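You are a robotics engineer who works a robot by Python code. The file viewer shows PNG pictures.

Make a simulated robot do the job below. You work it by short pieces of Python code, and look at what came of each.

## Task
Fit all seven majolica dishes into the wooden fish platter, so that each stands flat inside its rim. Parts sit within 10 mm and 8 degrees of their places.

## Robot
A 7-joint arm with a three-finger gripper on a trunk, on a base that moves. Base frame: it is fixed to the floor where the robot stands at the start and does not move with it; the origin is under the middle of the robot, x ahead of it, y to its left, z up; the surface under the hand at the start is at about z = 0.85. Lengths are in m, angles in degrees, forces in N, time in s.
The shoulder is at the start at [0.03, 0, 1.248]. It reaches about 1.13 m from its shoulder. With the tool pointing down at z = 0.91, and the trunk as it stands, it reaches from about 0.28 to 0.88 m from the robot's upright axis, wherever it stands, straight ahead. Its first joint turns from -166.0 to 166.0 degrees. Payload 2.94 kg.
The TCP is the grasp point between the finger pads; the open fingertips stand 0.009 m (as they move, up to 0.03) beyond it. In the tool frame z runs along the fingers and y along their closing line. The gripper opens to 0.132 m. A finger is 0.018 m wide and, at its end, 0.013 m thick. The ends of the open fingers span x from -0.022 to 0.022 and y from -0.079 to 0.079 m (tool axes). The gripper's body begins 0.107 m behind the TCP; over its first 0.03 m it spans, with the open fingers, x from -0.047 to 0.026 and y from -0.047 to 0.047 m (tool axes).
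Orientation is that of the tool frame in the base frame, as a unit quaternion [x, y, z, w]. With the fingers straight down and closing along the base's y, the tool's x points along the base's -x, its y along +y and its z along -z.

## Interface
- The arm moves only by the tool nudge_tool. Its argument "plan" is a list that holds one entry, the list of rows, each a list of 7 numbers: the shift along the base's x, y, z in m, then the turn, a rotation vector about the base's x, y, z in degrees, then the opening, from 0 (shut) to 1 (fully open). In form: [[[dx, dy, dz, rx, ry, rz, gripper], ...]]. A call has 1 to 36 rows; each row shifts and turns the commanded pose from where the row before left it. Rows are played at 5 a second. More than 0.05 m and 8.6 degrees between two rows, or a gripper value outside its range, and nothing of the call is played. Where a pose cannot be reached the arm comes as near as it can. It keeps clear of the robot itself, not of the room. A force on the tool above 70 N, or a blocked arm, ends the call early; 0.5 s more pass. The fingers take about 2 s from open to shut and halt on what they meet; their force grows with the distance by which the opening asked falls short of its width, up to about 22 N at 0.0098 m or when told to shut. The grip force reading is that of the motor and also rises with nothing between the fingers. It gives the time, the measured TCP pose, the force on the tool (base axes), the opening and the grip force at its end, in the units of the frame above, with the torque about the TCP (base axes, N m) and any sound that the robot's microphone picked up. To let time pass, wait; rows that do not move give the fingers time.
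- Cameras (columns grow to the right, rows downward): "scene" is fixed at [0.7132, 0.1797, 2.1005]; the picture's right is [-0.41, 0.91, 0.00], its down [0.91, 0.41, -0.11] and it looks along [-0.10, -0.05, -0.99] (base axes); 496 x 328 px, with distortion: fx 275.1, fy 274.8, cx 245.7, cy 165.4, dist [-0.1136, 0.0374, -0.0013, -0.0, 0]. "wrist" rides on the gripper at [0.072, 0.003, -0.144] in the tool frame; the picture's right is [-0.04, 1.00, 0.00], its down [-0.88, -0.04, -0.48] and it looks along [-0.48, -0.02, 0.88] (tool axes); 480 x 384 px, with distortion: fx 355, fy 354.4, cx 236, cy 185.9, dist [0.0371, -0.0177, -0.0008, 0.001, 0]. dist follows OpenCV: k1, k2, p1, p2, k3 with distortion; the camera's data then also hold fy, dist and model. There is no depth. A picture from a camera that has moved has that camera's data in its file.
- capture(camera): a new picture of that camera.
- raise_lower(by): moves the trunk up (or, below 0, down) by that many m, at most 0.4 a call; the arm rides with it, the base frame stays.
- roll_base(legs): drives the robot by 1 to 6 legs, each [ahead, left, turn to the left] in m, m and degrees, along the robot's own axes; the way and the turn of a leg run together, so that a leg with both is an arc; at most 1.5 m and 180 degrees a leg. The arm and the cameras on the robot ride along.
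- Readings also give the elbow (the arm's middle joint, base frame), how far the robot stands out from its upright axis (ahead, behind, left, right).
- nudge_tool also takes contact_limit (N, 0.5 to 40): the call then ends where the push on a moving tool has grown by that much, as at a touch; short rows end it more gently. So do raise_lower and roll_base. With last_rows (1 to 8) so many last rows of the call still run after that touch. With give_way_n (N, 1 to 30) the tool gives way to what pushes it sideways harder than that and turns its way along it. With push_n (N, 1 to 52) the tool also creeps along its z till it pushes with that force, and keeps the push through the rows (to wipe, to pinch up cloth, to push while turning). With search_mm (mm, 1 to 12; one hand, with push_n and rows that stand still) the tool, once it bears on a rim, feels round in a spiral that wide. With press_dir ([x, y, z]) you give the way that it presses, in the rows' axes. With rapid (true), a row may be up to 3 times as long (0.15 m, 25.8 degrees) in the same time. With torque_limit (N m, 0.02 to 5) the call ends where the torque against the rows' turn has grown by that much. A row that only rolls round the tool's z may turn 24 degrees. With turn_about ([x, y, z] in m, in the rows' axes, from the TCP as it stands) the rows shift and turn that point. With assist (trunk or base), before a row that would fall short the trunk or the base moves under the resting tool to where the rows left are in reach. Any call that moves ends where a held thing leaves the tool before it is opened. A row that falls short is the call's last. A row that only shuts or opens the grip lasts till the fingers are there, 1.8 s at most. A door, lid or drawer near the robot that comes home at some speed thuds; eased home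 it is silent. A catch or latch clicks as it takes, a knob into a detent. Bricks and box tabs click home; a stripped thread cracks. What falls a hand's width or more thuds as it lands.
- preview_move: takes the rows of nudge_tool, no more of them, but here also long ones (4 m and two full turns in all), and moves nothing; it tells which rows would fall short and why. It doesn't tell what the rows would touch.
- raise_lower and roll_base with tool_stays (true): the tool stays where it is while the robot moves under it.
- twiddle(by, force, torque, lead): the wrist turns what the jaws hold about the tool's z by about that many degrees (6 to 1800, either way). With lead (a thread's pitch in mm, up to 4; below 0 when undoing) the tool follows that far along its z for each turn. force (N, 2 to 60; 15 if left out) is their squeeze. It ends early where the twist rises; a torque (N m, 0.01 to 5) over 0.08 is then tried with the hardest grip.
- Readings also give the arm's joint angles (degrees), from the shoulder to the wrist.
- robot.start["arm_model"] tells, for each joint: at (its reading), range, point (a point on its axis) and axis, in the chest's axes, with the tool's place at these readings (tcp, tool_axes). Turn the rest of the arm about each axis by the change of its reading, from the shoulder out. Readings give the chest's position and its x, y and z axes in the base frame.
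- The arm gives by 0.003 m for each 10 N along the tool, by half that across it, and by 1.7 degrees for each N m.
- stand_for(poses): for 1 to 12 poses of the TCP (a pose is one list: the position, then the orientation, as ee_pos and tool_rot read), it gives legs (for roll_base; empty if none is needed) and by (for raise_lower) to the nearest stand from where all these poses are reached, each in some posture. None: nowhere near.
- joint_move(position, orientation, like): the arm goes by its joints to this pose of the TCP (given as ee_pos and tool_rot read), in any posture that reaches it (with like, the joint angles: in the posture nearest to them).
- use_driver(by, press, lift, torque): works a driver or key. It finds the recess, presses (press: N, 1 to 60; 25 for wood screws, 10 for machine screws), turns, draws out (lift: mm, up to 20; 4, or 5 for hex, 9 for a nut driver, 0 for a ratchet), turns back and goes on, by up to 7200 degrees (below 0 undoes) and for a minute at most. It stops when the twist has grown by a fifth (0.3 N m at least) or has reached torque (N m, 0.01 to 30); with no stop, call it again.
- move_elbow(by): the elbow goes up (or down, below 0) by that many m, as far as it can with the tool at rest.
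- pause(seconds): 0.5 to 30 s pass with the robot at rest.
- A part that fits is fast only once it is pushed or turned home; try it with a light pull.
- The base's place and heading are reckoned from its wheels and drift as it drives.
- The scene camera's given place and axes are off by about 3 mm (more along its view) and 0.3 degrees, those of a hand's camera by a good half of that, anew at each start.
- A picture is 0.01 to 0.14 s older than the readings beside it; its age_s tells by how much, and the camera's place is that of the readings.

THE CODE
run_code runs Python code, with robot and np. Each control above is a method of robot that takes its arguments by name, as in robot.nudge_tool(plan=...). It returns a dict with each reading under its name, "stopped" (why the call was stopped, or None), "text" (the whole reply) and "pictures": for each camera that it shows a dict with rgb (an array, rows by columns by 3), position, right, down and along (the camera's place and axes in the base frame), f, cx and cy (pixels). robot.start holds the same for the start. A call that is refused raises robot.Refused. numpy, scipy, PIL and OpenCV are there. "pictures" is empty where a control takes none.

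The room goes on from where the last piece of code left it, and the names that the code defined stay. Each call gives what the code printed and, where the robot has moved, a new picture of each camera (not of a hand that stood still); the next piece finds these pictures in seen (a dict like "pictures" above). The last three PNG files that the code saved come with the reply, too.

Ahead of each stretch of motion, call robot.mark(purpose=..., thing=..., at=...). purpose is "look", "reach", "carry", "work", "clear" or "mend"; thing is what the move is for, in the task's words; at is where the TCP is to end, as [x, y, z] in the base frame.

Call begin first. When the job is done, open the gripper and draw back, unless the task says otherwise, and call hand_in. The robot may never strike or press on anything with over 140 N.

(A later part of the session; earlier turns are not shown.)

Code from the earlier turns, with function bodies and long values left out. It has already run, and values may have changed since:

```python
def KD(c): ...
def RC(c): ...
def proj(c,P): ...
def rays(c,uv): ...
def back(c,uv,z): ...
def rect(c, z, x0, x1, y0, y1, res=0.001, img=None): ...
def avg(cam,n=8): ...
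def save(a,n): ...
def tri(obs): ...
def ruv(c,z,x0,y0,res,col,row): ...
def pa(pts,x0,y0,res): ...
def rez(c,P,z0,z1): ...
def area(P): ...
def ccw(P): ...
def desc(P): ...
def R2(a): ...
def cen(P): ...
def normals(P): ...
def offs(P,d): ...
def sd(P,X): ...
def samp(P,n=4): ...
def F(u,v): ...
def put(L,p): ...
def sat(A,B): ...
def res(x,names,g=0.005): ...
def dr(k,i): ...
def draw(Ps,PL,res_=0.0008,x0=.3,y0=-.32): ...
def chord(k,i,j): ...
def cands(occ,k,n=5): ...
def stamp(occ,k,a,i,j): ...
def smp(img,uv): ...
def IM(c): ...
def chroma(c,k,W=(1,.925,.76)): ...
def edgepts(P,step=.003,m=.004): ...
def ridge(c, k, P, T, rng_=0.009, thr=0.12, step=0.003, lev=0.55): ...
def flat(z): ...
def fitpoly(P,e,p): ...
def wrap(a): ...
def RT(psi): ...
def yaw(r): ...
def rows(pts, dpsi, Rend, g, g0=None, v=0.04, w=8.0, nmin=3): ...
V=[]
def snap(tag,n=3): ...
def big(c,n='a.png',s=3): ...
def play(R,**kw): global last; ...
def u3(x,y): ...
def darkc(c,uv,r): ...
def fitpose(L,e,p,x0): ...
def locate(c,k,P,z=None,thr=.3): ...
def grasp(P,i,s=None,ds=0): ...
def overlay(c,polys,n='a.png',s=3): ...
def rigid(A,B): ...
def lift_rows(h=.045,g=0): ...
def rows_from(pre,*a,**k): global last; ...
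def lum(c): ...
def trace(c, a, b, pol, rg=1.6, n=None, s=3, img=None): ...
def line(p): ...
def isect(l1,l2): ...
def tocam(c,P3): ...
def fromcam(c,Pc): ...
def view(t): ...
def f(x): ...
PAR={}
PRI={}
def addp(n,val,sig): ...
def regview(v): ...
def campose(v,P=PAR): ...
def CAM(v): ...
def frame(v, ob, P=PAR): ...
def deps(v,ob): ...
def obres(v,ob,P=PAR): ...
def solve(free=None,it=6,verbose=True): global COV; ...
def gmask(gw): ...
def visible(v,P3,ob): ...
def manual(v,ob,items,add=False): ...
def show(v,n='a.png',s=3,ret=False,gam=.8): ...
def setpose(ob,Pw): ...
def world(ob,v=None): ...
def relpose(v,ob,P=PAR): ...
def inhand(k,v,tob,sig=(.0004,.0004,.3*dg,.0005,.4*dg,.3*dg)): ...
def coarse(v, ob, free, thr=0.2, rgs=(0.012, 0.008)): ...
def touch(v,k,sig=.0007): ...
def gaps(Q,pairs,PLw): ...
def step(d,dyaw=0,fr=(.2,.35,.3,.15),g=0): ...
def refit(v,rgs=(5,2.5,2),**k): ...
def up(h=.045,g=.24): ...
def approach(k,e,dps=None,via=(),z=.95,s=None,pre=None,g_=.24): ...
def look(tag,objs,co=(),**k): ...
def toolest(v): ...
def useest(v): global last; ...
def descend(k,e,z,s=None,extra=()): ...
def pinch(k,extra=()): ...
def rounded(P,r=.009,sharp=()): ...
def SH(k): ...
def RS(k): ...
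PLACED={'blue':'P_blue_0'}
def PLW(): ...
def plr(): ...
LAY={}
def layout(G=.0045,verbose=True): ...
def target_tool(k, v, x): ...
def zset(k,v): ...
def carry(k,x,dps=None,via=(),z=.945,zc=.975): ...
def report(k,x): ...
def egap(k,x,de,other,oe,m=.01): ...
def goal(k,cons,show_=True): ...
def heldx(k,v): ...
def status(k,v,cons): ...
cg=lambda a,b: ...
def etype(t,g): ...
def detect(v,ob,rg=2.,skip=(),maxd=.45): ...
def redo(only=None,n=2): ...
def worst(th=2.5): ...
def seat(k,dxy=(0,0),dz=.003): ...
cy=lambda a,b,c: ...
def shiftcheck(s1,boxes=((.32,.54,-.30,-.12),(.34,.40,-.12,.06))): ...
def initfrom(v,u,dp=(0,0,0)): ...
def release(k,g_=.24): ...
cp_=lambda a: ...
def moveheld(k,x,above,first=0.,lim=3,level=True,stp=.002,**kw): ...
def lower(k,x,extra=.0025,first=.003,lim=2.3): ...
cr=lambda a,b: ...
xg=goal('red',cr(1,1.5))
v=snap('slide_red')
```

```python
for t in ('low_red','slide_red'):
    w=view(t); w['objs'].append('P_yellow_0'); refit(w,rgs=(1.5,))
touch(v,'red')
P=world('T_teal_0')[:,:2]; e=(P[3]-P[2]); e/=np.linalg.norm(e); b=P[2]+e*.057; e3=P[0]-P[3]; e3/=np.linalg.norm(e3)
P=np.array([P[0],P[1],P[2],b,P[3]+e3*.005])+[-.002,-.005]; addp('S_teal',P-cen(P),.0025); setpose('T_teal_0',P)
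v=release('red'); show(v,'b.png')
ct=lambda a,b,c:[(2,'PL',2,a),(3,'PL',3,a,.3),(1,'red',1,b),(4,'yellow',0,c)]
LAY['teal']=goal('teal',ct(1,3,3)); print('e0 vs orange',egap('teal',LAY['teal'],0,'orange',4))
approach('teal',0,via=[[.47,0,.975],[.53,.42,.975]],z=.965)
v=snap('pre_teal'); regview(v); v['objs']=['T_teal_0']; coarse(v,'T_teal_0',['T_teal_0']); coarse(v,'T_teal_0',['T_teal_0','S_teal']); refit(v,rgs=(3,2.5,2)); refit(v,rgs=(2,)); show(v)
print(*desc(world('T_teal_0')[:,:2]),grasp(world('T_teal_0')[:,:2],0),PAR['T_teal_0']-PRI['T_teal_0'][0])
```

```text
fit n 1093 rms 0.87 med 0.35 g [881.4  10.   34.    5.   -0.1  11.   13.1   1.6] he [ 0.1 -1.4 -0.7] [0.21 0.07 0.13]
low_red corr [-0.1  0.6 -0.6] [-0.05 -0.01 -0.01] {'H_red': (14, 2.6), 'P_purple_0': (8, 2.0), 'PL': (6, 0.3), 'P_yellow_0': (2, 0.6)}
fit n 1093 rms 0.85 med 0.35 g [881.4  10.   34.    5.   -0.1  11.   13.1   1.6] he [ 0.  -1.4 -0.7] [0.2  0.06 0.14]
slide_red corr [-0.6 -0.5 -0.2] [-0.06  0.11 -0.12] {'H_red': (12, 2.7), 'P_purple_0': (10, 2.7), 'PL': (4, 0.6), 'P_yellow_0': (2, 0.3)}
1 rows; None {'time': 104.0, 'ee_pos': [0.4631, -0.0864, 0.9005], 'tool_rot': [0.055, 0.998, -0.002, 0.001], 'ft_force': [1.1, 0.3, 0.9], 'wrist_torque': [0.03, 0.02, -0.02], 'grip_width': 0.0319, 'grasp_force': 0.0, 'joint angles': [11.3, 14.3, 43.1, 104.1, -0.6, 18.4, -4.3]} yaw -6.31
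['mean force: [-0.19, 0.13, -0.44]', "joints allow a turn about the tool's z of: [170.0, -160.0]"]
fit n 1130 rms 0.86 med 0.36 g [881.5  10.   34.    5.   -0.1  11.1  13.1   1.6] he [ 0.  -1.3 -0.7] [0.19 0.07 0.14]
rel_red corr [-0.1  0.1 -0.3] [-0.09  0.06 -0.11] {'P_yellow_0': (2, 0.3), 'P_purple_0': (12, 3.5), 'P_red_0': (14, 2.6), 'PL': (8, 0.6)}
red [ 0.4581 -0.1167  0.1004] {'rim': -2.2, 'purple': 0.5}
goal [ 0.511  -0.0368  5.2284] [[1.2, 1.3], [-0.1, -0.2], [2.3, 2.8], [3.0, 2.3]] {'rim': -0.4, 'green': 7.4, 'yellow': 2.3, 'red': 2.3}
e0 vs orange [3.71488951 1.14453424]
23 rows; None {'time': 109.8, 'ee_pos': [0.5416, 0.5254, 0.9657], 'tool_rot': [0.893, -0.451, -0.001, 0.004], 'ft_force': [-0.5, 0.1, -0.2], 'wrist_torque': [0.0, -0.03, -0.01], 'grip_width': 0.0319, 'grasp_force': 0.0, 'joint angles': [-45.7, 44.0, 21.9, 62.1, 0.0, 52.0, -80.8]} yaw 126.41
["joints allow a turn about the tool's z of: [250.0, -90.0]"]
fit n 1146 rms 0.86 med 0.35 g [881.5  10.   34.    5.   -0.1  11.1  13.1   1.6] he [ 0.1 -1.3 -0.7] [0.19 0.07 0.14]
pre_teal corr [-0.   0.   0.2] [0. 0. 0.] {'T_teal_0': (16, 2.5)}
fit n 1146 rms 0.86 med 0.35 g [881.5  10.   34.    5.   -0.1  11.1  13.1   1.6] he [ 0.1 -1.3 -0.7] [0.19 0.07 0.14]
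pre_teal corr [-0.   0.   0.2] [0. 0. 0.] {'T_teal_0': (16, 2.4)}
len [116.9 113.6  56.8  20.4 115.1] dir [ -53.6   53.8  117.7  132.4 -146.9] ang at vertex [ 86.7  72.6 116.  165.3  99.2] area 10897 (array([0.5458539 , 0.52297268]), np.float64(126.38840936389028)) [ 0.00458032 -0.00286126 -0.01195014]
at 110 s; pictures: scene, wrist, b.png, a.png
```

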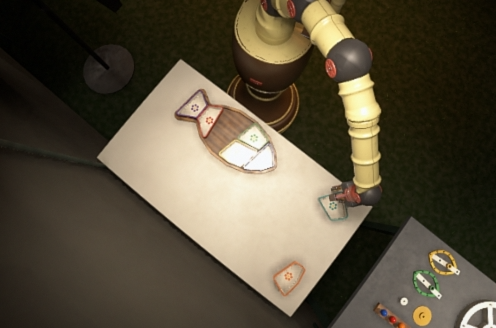

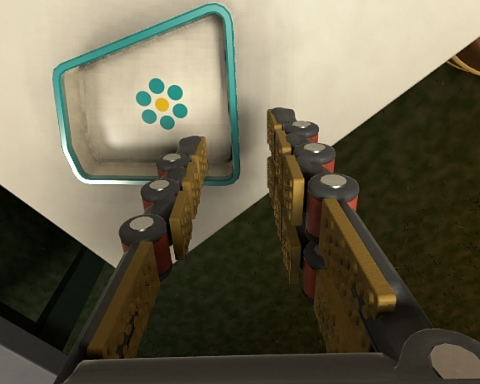

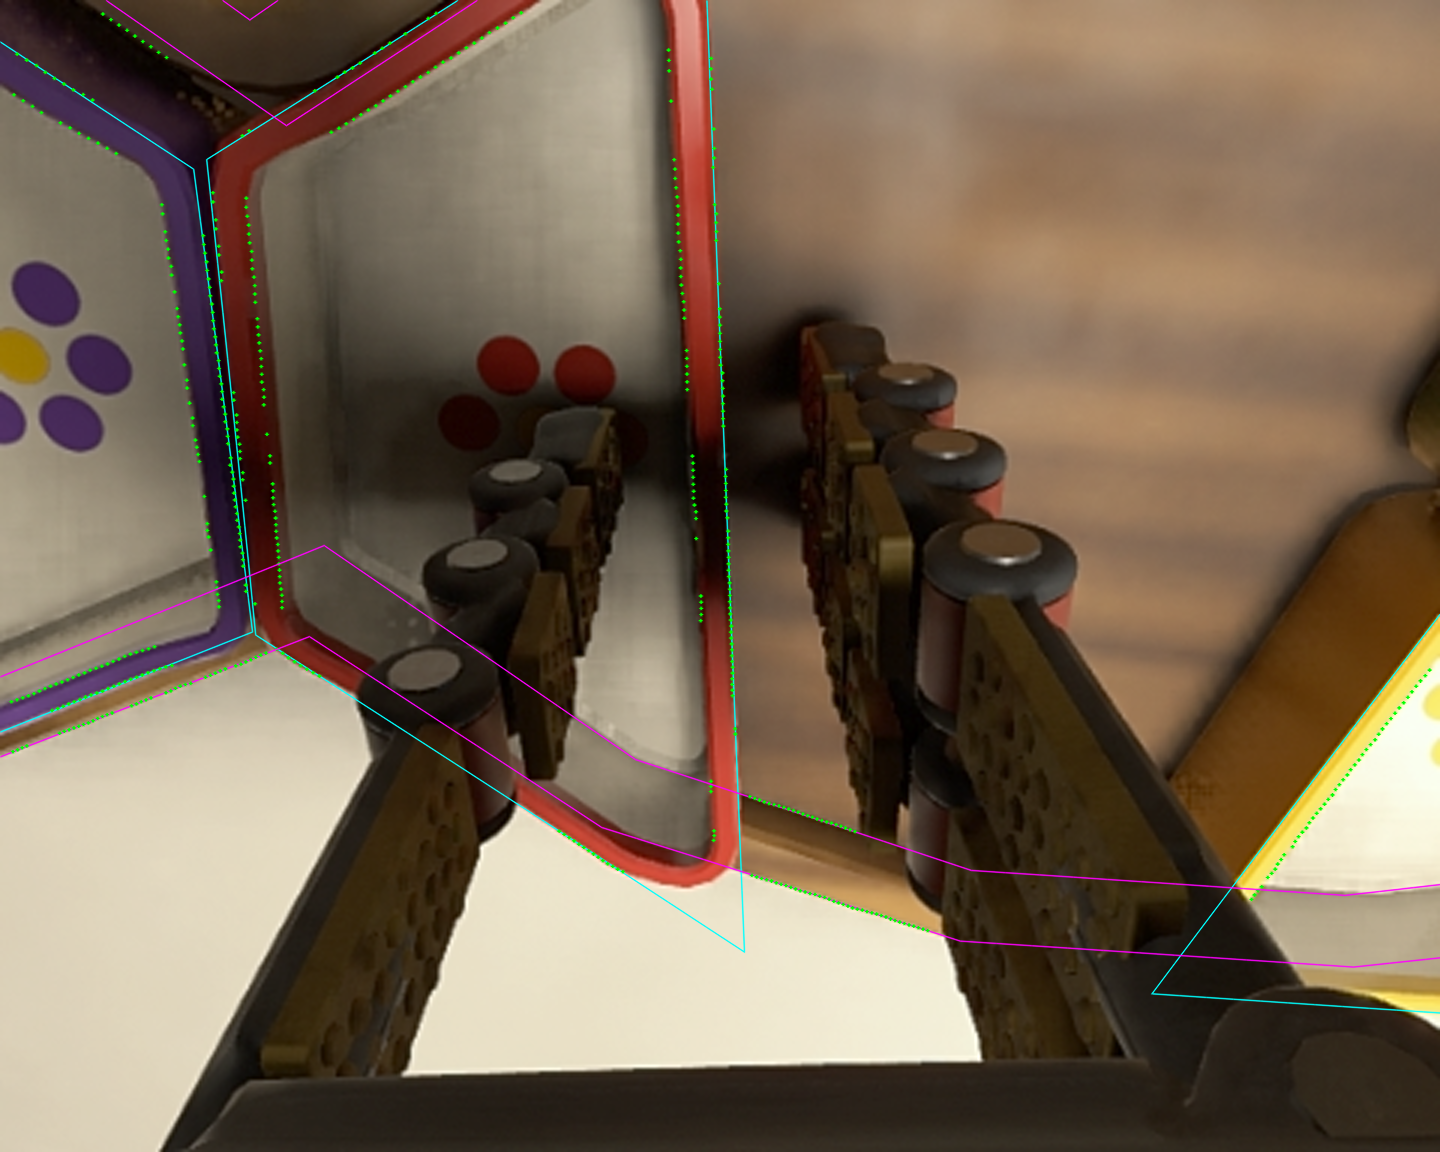

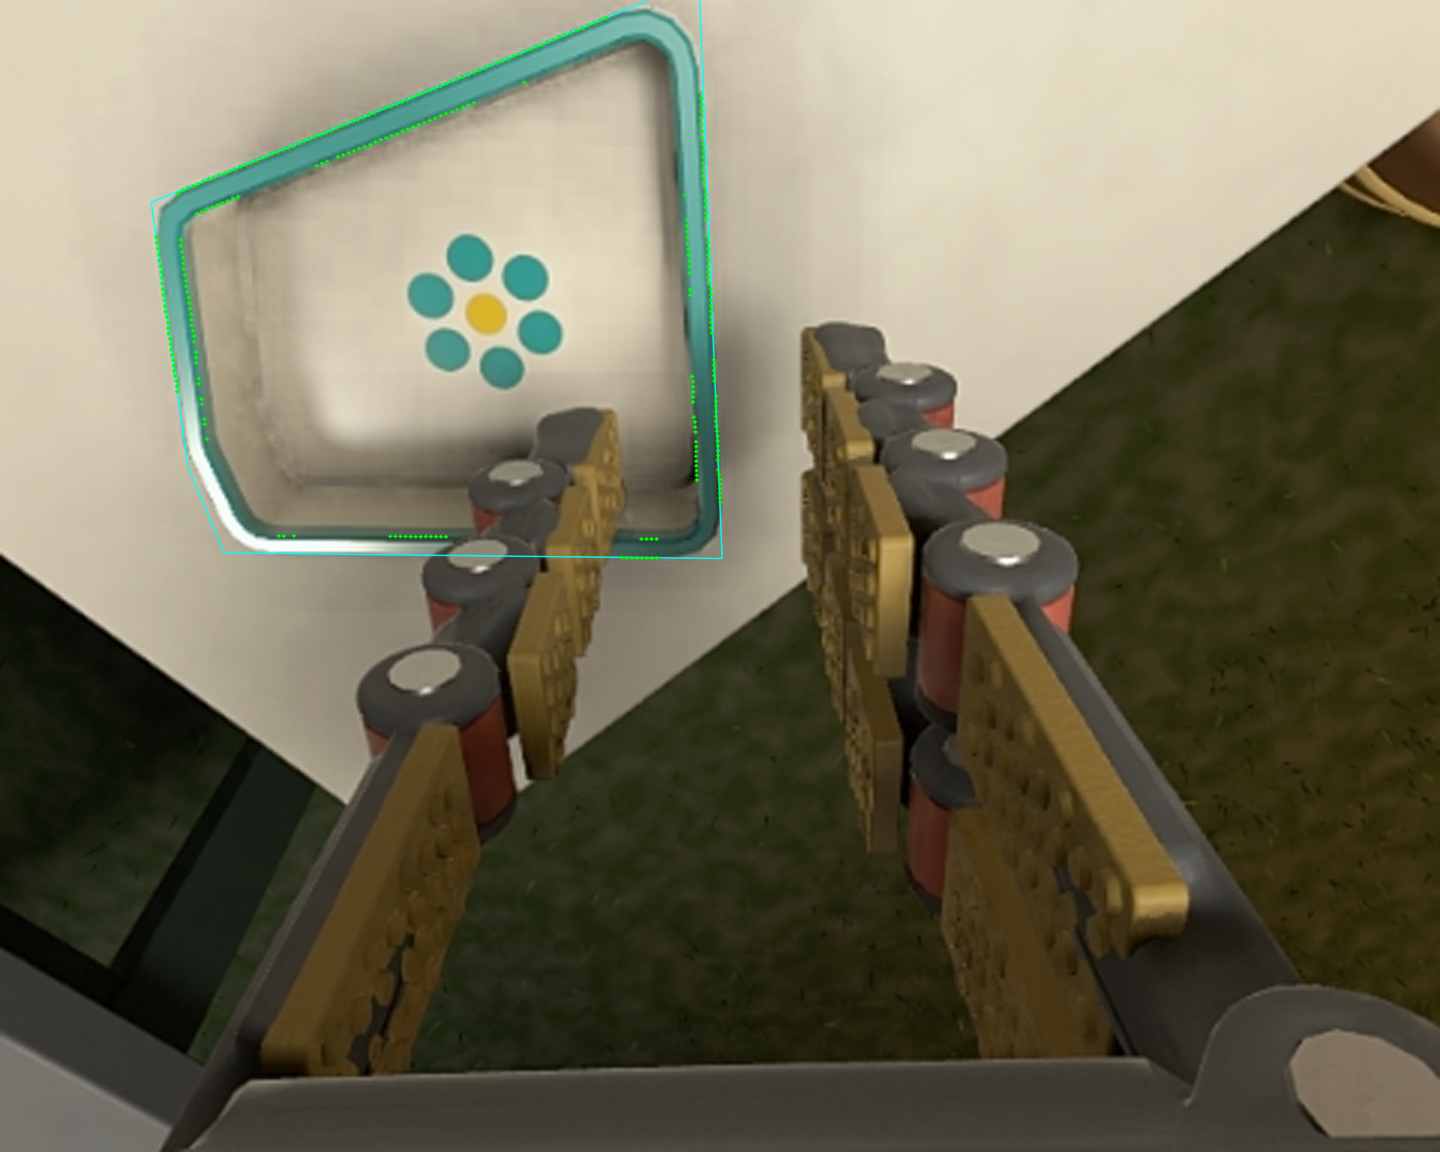

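```python
if descend('teal',0,.889): pinch('teal')
ct=lambda a,b,c:[(2,'PL',2,a),(1,'red',1,b),(4,'yellow',0,c)]
print(*desc(SH('teal')))
LAY['teal']=goal('teal',ct(1,3,3))
for a in (6,10,14): goal('teal',ct(a,3+a*.18,3+a*.18))
```

```text
9 rows; None {'time': 113.9, 'ee_pos': [0.5439, 0.5237, 0.8897], 'tool_rot': [0.895, -0.446, 0.002, 0.002], 'ft_force': [-0.2, -0.2, 0.3], 'wrist_torque': [-0.03, -0.02, 0.02], 'grip_width': 0.0319, 'grasp_force': 0.2, 'joint angles': [-45.6, 49.6, 23.8, 60.0, -0.3, 46.3, -81.2]} yaw 127.02
["joints allow a turn about the tool's z of: [250.0, -90.0]"]
teal n 117 rms 0.35 shift [-1.   1.1] 0.39 edge res [(44, -0.0), (42, 0.1), (3, -1.8), (28, 0.1)]
fit n 1158 rms 0.87 med 0.35 g [881.4  10.   34.    5.   -0.1  11.1  13.1   1.6] he [ 0.1 -1.3 -0.7] [0.2  0.08 0.14]
at_teal corr [ 0.1 -0.7  2.1] [ 0.05  0.17 -0.02] {'T_teal_0': (12, 1.2)}
offset along/across [-0.5 -1.5] yaw 0.01 z 0.8917
1 rows; None {'time': 115.1, 'ee_pos': [0.5438, 0.5239, 0.8896], 'tool_rot': [0.893, -0.45, 0.002, 0.002], 'ft_force': [-0.1, 0.1, -0.3], 'wrist_torque': [0.09, 0.08, 0.06], 'grip_width': 0.0052, 'grasp_force': 21.2, 'joint angles': [-45.6, 49.7, 23.7, 59.9, -0.3, 46.4, -80.7]} yaw 126.51
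['mean force: [0.27, 0.16, 0.3]', "joints allow a turn about the tool's z of: [250.0, -90.0]"]
fit n 1170 rms 0.87 med 0.36 g [881.4  10.   34.    5.   -0.1  11.1  13.1   1.6] he [ 0.1 -1.3 -0.7] [0.2  0.08 0.14]
grip_teal corr [0.  0.  1.3] [0.1  0.06 0.03] {'T_teal_1': (12, 2.4)}
moved by grip [-0.00140944 -0.00094987 -0.00441012]
len [115.4 111.4  57.   19.4 114.8] dir [ -52.4   54.1  118.8  130.6 -146.4] ang at vertex [ 86.   73.5 115.4 168.1  97. ] area 10641
goal [ 0.5127 -0.0372  5.233 ] [[0.9, 0.9], [3.0, 3.5], [3.4, 3.1]] {'rim': -1.4, 'green': 9.5, 'yellow': 3.1, 'red': 3.0}
goal [ 0.5077 -0.0357  5.2324] [[6.0, 6.0], [3.9, 4.4], [4.4, 4.0]] {'rim': 3.8, 'green': 6.9, 'yellow': 4.0, 'red': 3.9}
goal [ 0.5037 -0.0345  5.2324] [[10.0, 10.0], [4.6, 5.1], [5.1, 4.7]] {'rim': 8.0, 'green': 5.2, 'yellow': 4.7, 'red': 4.7}
goal [ 0.4997 -0.0334  5.2324] [[14.0, 14.0], [5.4, 5.9], [5.8, 5.4]] {'rim': 12.1, 'green': 4.5, 'yellow': 5.5, 'red': 5.4}
at 115 s; pictures: scene, wrist, a.png
```

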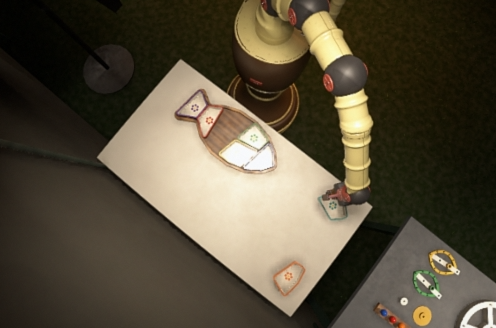

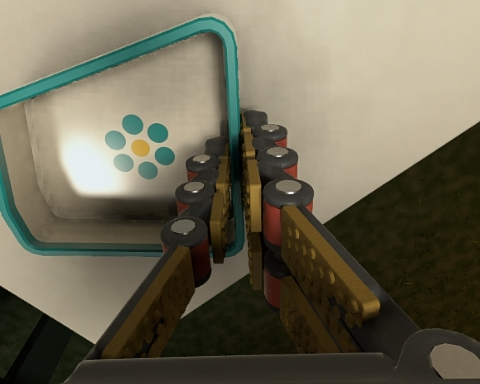

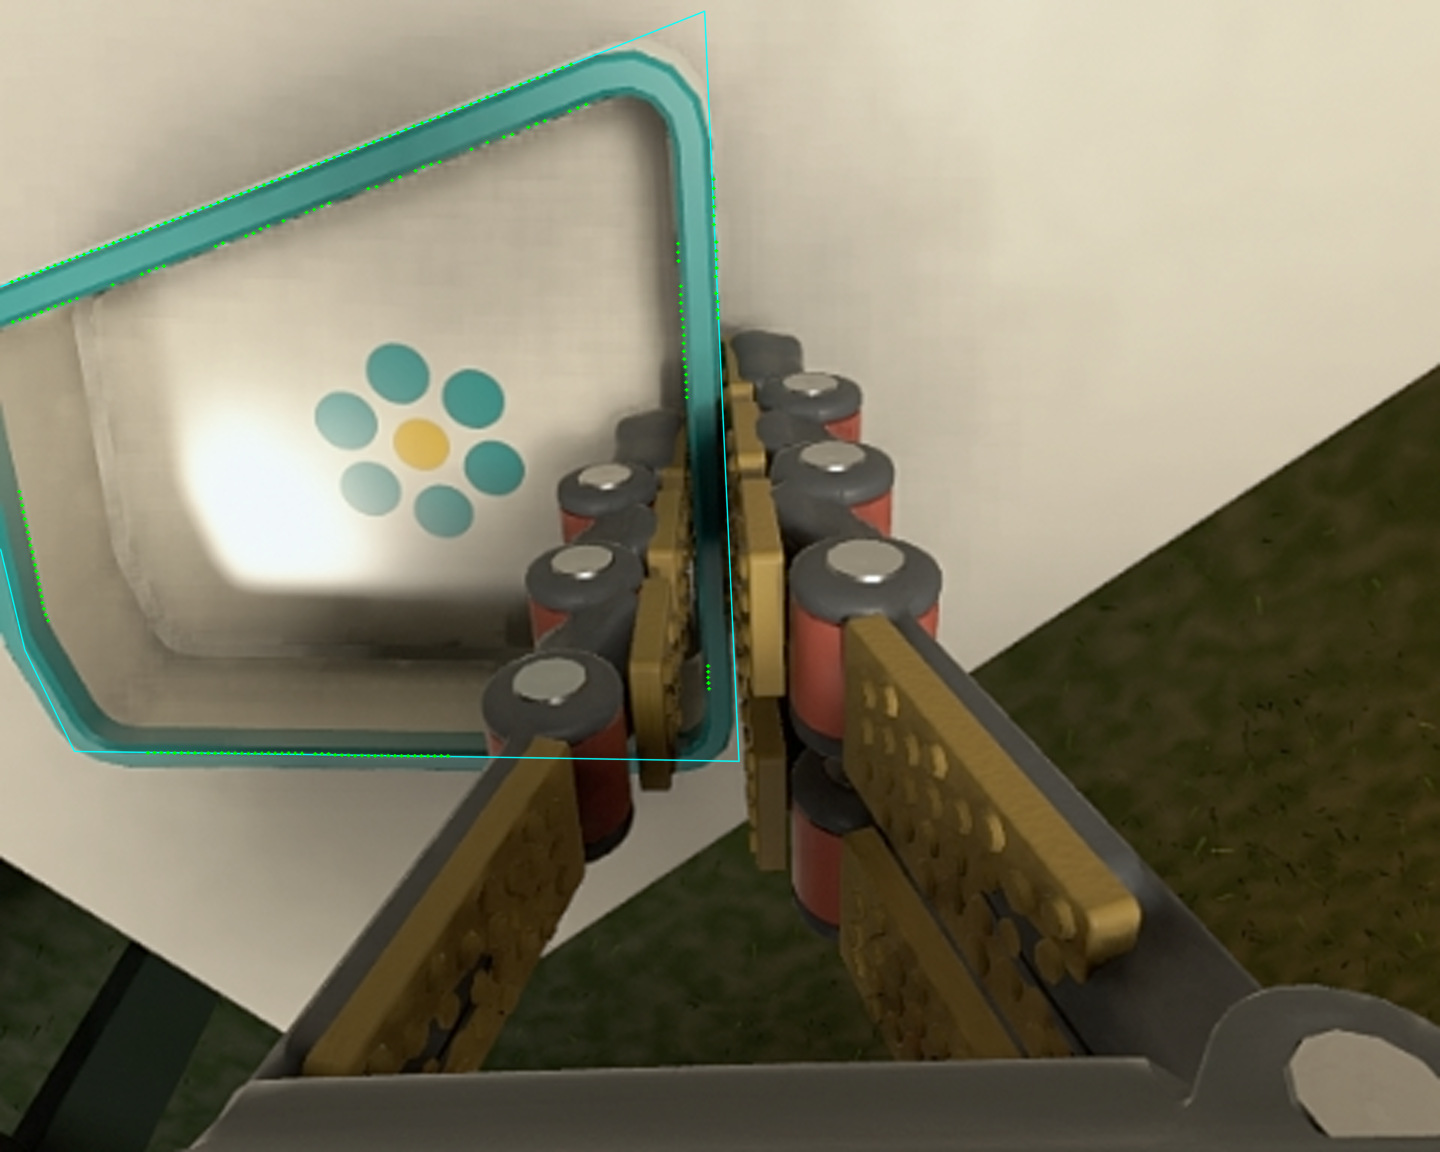

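```python
va,vg,vp=view('at_teal'),view('grip_teal'),view('pre_teal')
va['obs']={}; vg['obs']={}; solve(it=5)
PAR['T_teal_1'][:]=PAR['T_teal_0']
def rch(w): return np.log(IM(w)[...,0]+6)
its=lambda w:[(4,'ot',trace(w,(130,767),(470,771),0,rg=2,img=rch(w))),(4,'ib',trace(w,(140,726),(470,731),0,rg=2,img=rch(w))),(3,'ot',trace(w,(12,660),(62,738),0,rg=2,img=rch(w))),(2,'ib',trace(w,(10,440),(46,615),0,rg=2,img=rch(w))),(1,'ot',trace(w,(20,278),(580,62),0,rg=1.5,img=rch(w))),(1,'it',trace(w,(20,320),(590,104),0,rg=1.5,img=rch(w))),(0,'ot',trace(w,(712,160),(717,315),0,rg=1.5,img=rch(w))),(0,'it',trace(w,(676,200),(686,395),0,rg=1.5,img=rch(w)))]
manual(vg,'T_teal_1',its(vg)); solve(it=6)
initfrom(va,vg); coarse(va,'T_teal_0',[va['id']],rgs=(.008,)); va['skip']={'T_teal_0':[(4,'ot'),(3,'ot')]}; refit(va,rgs=(1.5,1.5)); refit(vp,rgs=(1.5,))
show(vg); show(va,'b.png'); show(vp,'c.png'); print(obres(vg,'T_teal_1').round(1),PAR[vg['id']]*1000)
print(*desc(SH('teal')))
LAY['teal']=goal('teal',ct(1,3,3))
for a in (6,10,14): goal('teal',ct(a,3+a*.18,3+a*.18))
```

```text
fit n 1152 rms 0.86 med 0.35 g [881.5  10.   34.    5.   -0.1  11.1  13.1   1.6] he [ 0.1 -1.3 -0.7] [0.19 0.07 0.14]
fit n 1168 rms 1.05 med 0.35 g [881.5  10.   34.1   5.   -0.1  11.1  13.1   1.6] he [ 0.1 -1.3 -0.7] [0.19 0.07 0.14]
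fit n 1180 rms 1.08 med 0.35 g [881.5  10.   34.1   5.   -0.1  11.1  13.1   1.6] he [ 0.1 -1.3 -0.7] [0.19 0.07 0.14]
at_teal corr [ 0.2 -0.3 -1.2] [-0.1  -0.03 -0.1 ] {'T_teal_0': (12, 0.8)}
fit n 1180 rms 1.07 med 0.35 g [881.5  10.   34.1   5.   -0.1  11.1  13.1   1.6] he [ 0.1 -1.3 -0.7] [0.19 0.07 0.14]
pre_teal corr [-0.3  0.3 -1.1] [ 0.03 -0.11 -0.02] {'T_teal_0': (16, 1.0)}
[15.4 14.5 -5.1 -4.3  0.3  0.2 -1.  -1.1  0.3  0.1  0.2 -0.3  2.   0.2 -2.5 -2.1] [ 0.00224272 -0.00101992  2.24284005  0.86989313  2.68970092  1.44045858]
len [115.9 111.5  64.8  12.8 115.6] dir [ -53.1   53.5  117.3  136.9 -146.8] ang at vertex [ 86.3  73.3 116.2 160.5 103.7] area 10771
goal [ 0.5132 -0.0361  5.2431] [[1.3, 0.7], [2.8, 3.3], [3.1, 3.0]] {'rim': -2.8, 'green': 9.1, 'yellow': 3.0, 'red': 2.8}
goal [ 0.5082 -0.0346  5.2425] [[6.4, 5.7], [3.7, 4.2], [4.1, 3.9]] {'rim': 2.5, 'green': 6.6, 'yellow': 3.9, 'red': 3.8}
goal [ 0.5042 -0.0335  5.2424] [[10.4, 9.7], [4.5, 4.9], [4.8, 4.6]] {'rim': 6.6, 'green': 4.9, 'yellow': 4.6, 'red': 4.5}
goal [ 0.5002 -0.0323  5.2424] [[14.4, 13.7], [5.2, 5.6], [5.5, 5.3]] {'rim': 10.7, 'green': 4.3, 'yellow': 5.3, 'red': 5.2}
at 115 s; pictures: a.png, b.png, c.png
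```

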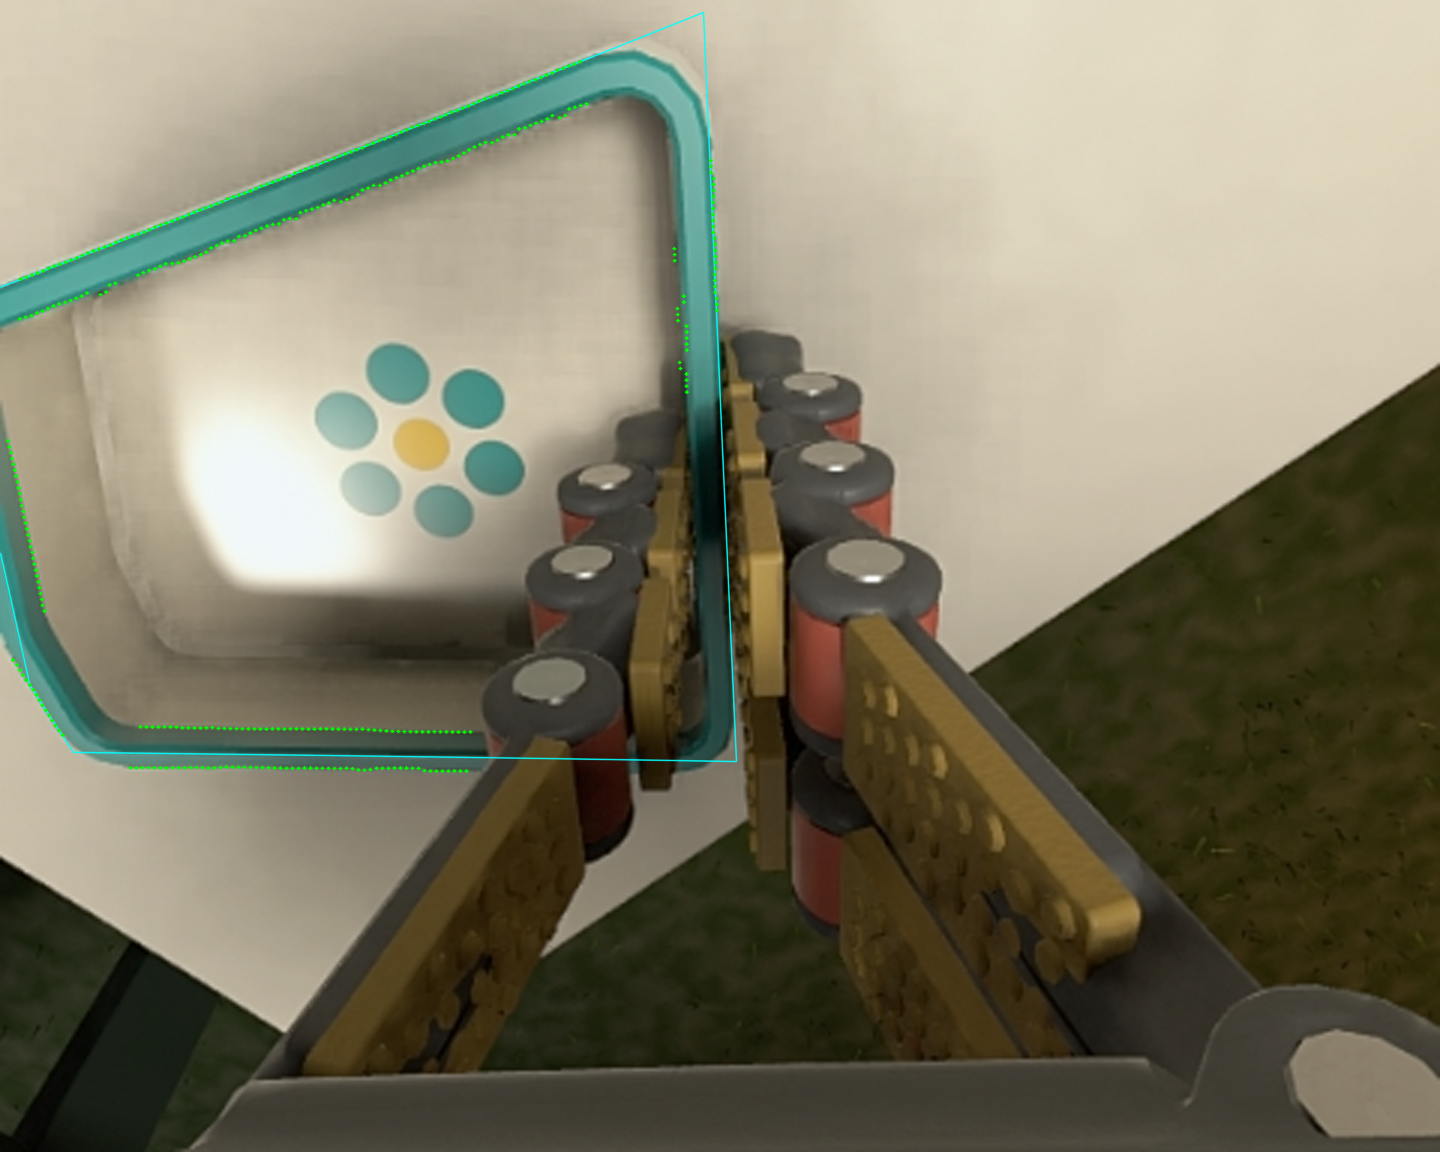

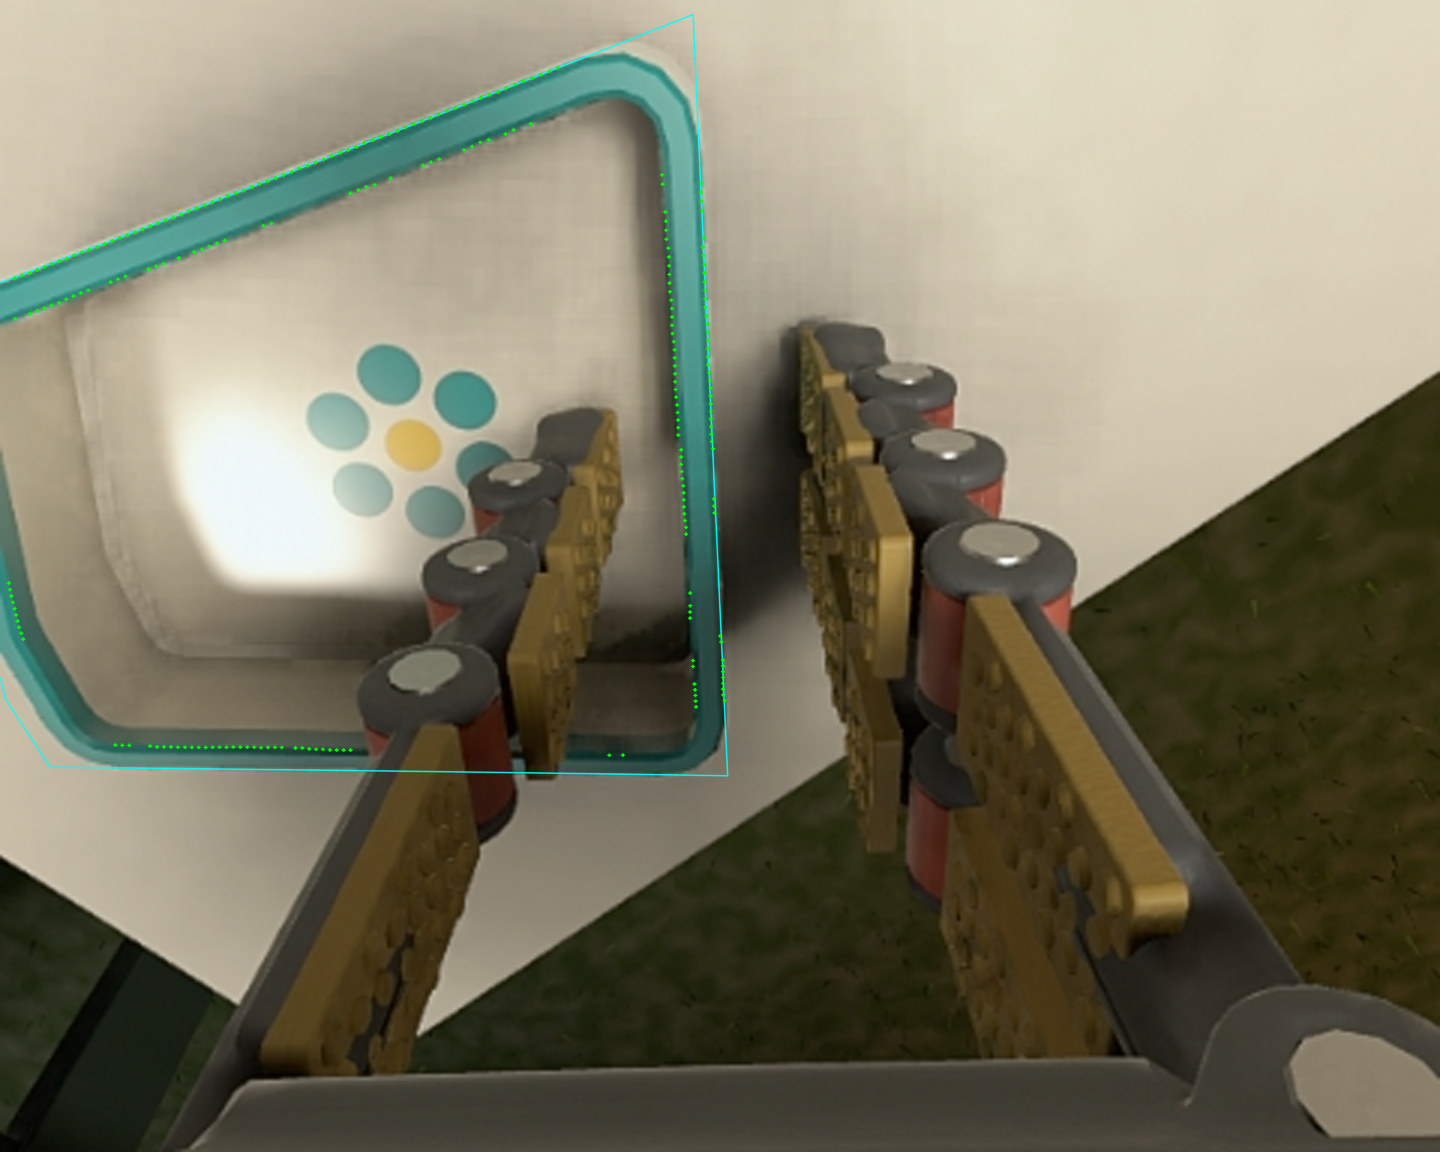

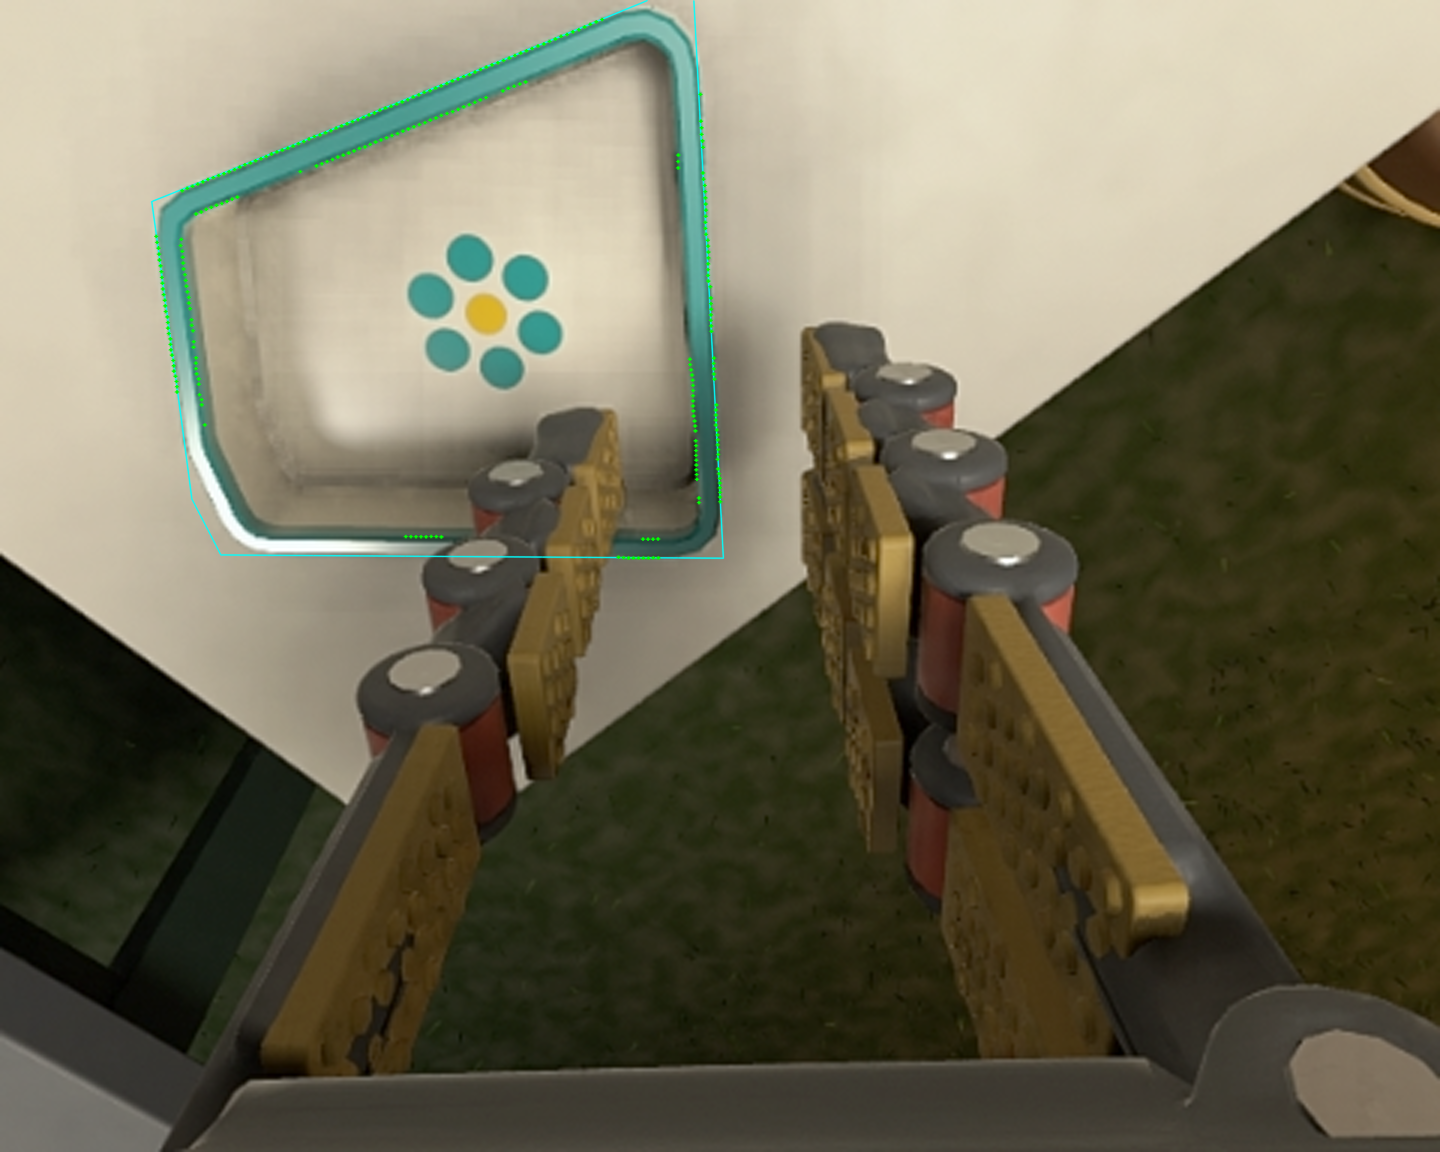

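```python
I_=its(vg); manual(vg,'T_teal_1',[I_[i] for i in (0,2,4,5,6)]); initfrom(vg,va); solve(it=10)
print(obres(vg,'T_teal_1').round(1),(PAR[vg['id']]*1000).round(1),PAR['T_teal_1']-PAR['T_teal_0']); print(*desc(SH('teal'))); show(vg,'b.png')
LAY['teal']=goal('teal',ct(1,3,3)); xg=goal('teal',ct(9,4.5,4.5))
assert np.abs(obres(vg,'T_teal_1')).max()<3
carry('teal',xg,z=.947,zc=.97)
v=snap('pre_place_teal'); regview(v); v['objs']=['H_teal']+list(PLACED.values())+['PL']; v['skip']={'P_yellow_0':['ob']}; refit(v,rgs=(3,2,1.8)); show(v); status('teal',v,ct(0,0,0))
```

```text
fit n 1174 rms 0.85 med 0.35 g [881.5  10.   34.    5.   -0.1  11.1  13.1   1.6] he [ 0.1 -1.3 -0.7] [0.2  0.07 0.14]
[ 0.4  0.  -0.2 -0.  -0.2 -0.2  0.4  0.2  0.7 -0.8] [ 0.   0.  -0.1 -0.5  0.   0. ] [-0.0012283  -0.00125907 -0.0061653 ]
len [116.8 112.8  54.7  23.7 112.8] dir [ -52.5   54.2  118.2  137.8 -146.1] ang at vertex [ 86.4  73.3 116.  160.3 103.9] area 10889
goal [ 0.511  -0.0372  5.2296] [[1.3, 0.9], [2.6, 3.0], [3.0, 2.7]] {'rim': 0.7, 'green': 8.2, 'yellow': 2.7, 'red': 2.7}
goal [ 0.503  -0.0349  5.2294] [[9.3, 8.9], [4.1, 4.4], [4.4, 4.1]] {'rim': 8.8, 'green': 4.5, 'yellow': 4.2, 'red': 4.1}
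21 rows; None {'time': 120.5, 'ee_pos': [0.455, -0.0135, 0.9464], 'tool_rot': [-0.554, 0.833, 0.0, 0.001], 'ft_force': [-0.4, -0.8, -2.2], 'wrist_torque': [0.03, 0.14, -0.01], 'grip_width': 0.0048, 'grasp_force': 21.4, 'joint angles': [1.9, 7.2, 42.2, 108.2, 0.1, 22.2, -69.2]} yaw 67.25
["joints allow a turn about the tool's z of: [240.0, -100.0]"]
fit n 1234 rms 0.88 med 0.36 g [881.5   9.9  34.1   5.   -0.1  11.1  13.1   1.6] he [ 0.1 -1.3 -0.6] [0.19 0.07 0.15]
pre_place_teal corr [-0.5  0.5  0.3] [-0.14  0.13  0.08] {'H_teal': (18, 2.8), 'P_blue_0': (4, 2.9), 'P_green_0': (10, 0.8), 'P_yellow_0': (14, 3.2), 'P_red_0': (4, 1.0), 'PL': (10, 0.7)}
now [ 0.5021 -0.0356 -1.0494] [[9.6, 9.4], [3.4, 4.3], [5.0, 5.2]] {'rim': 9.4, 'green': 5.4, 'yellow': 5.0, 'red': 3.4} above seat [47.4 47.7 46.4 46.2 46.2] tilt in hand [0.93 0.15]
at 121 s; pictures: scene, wrist, b.png, a.png
```

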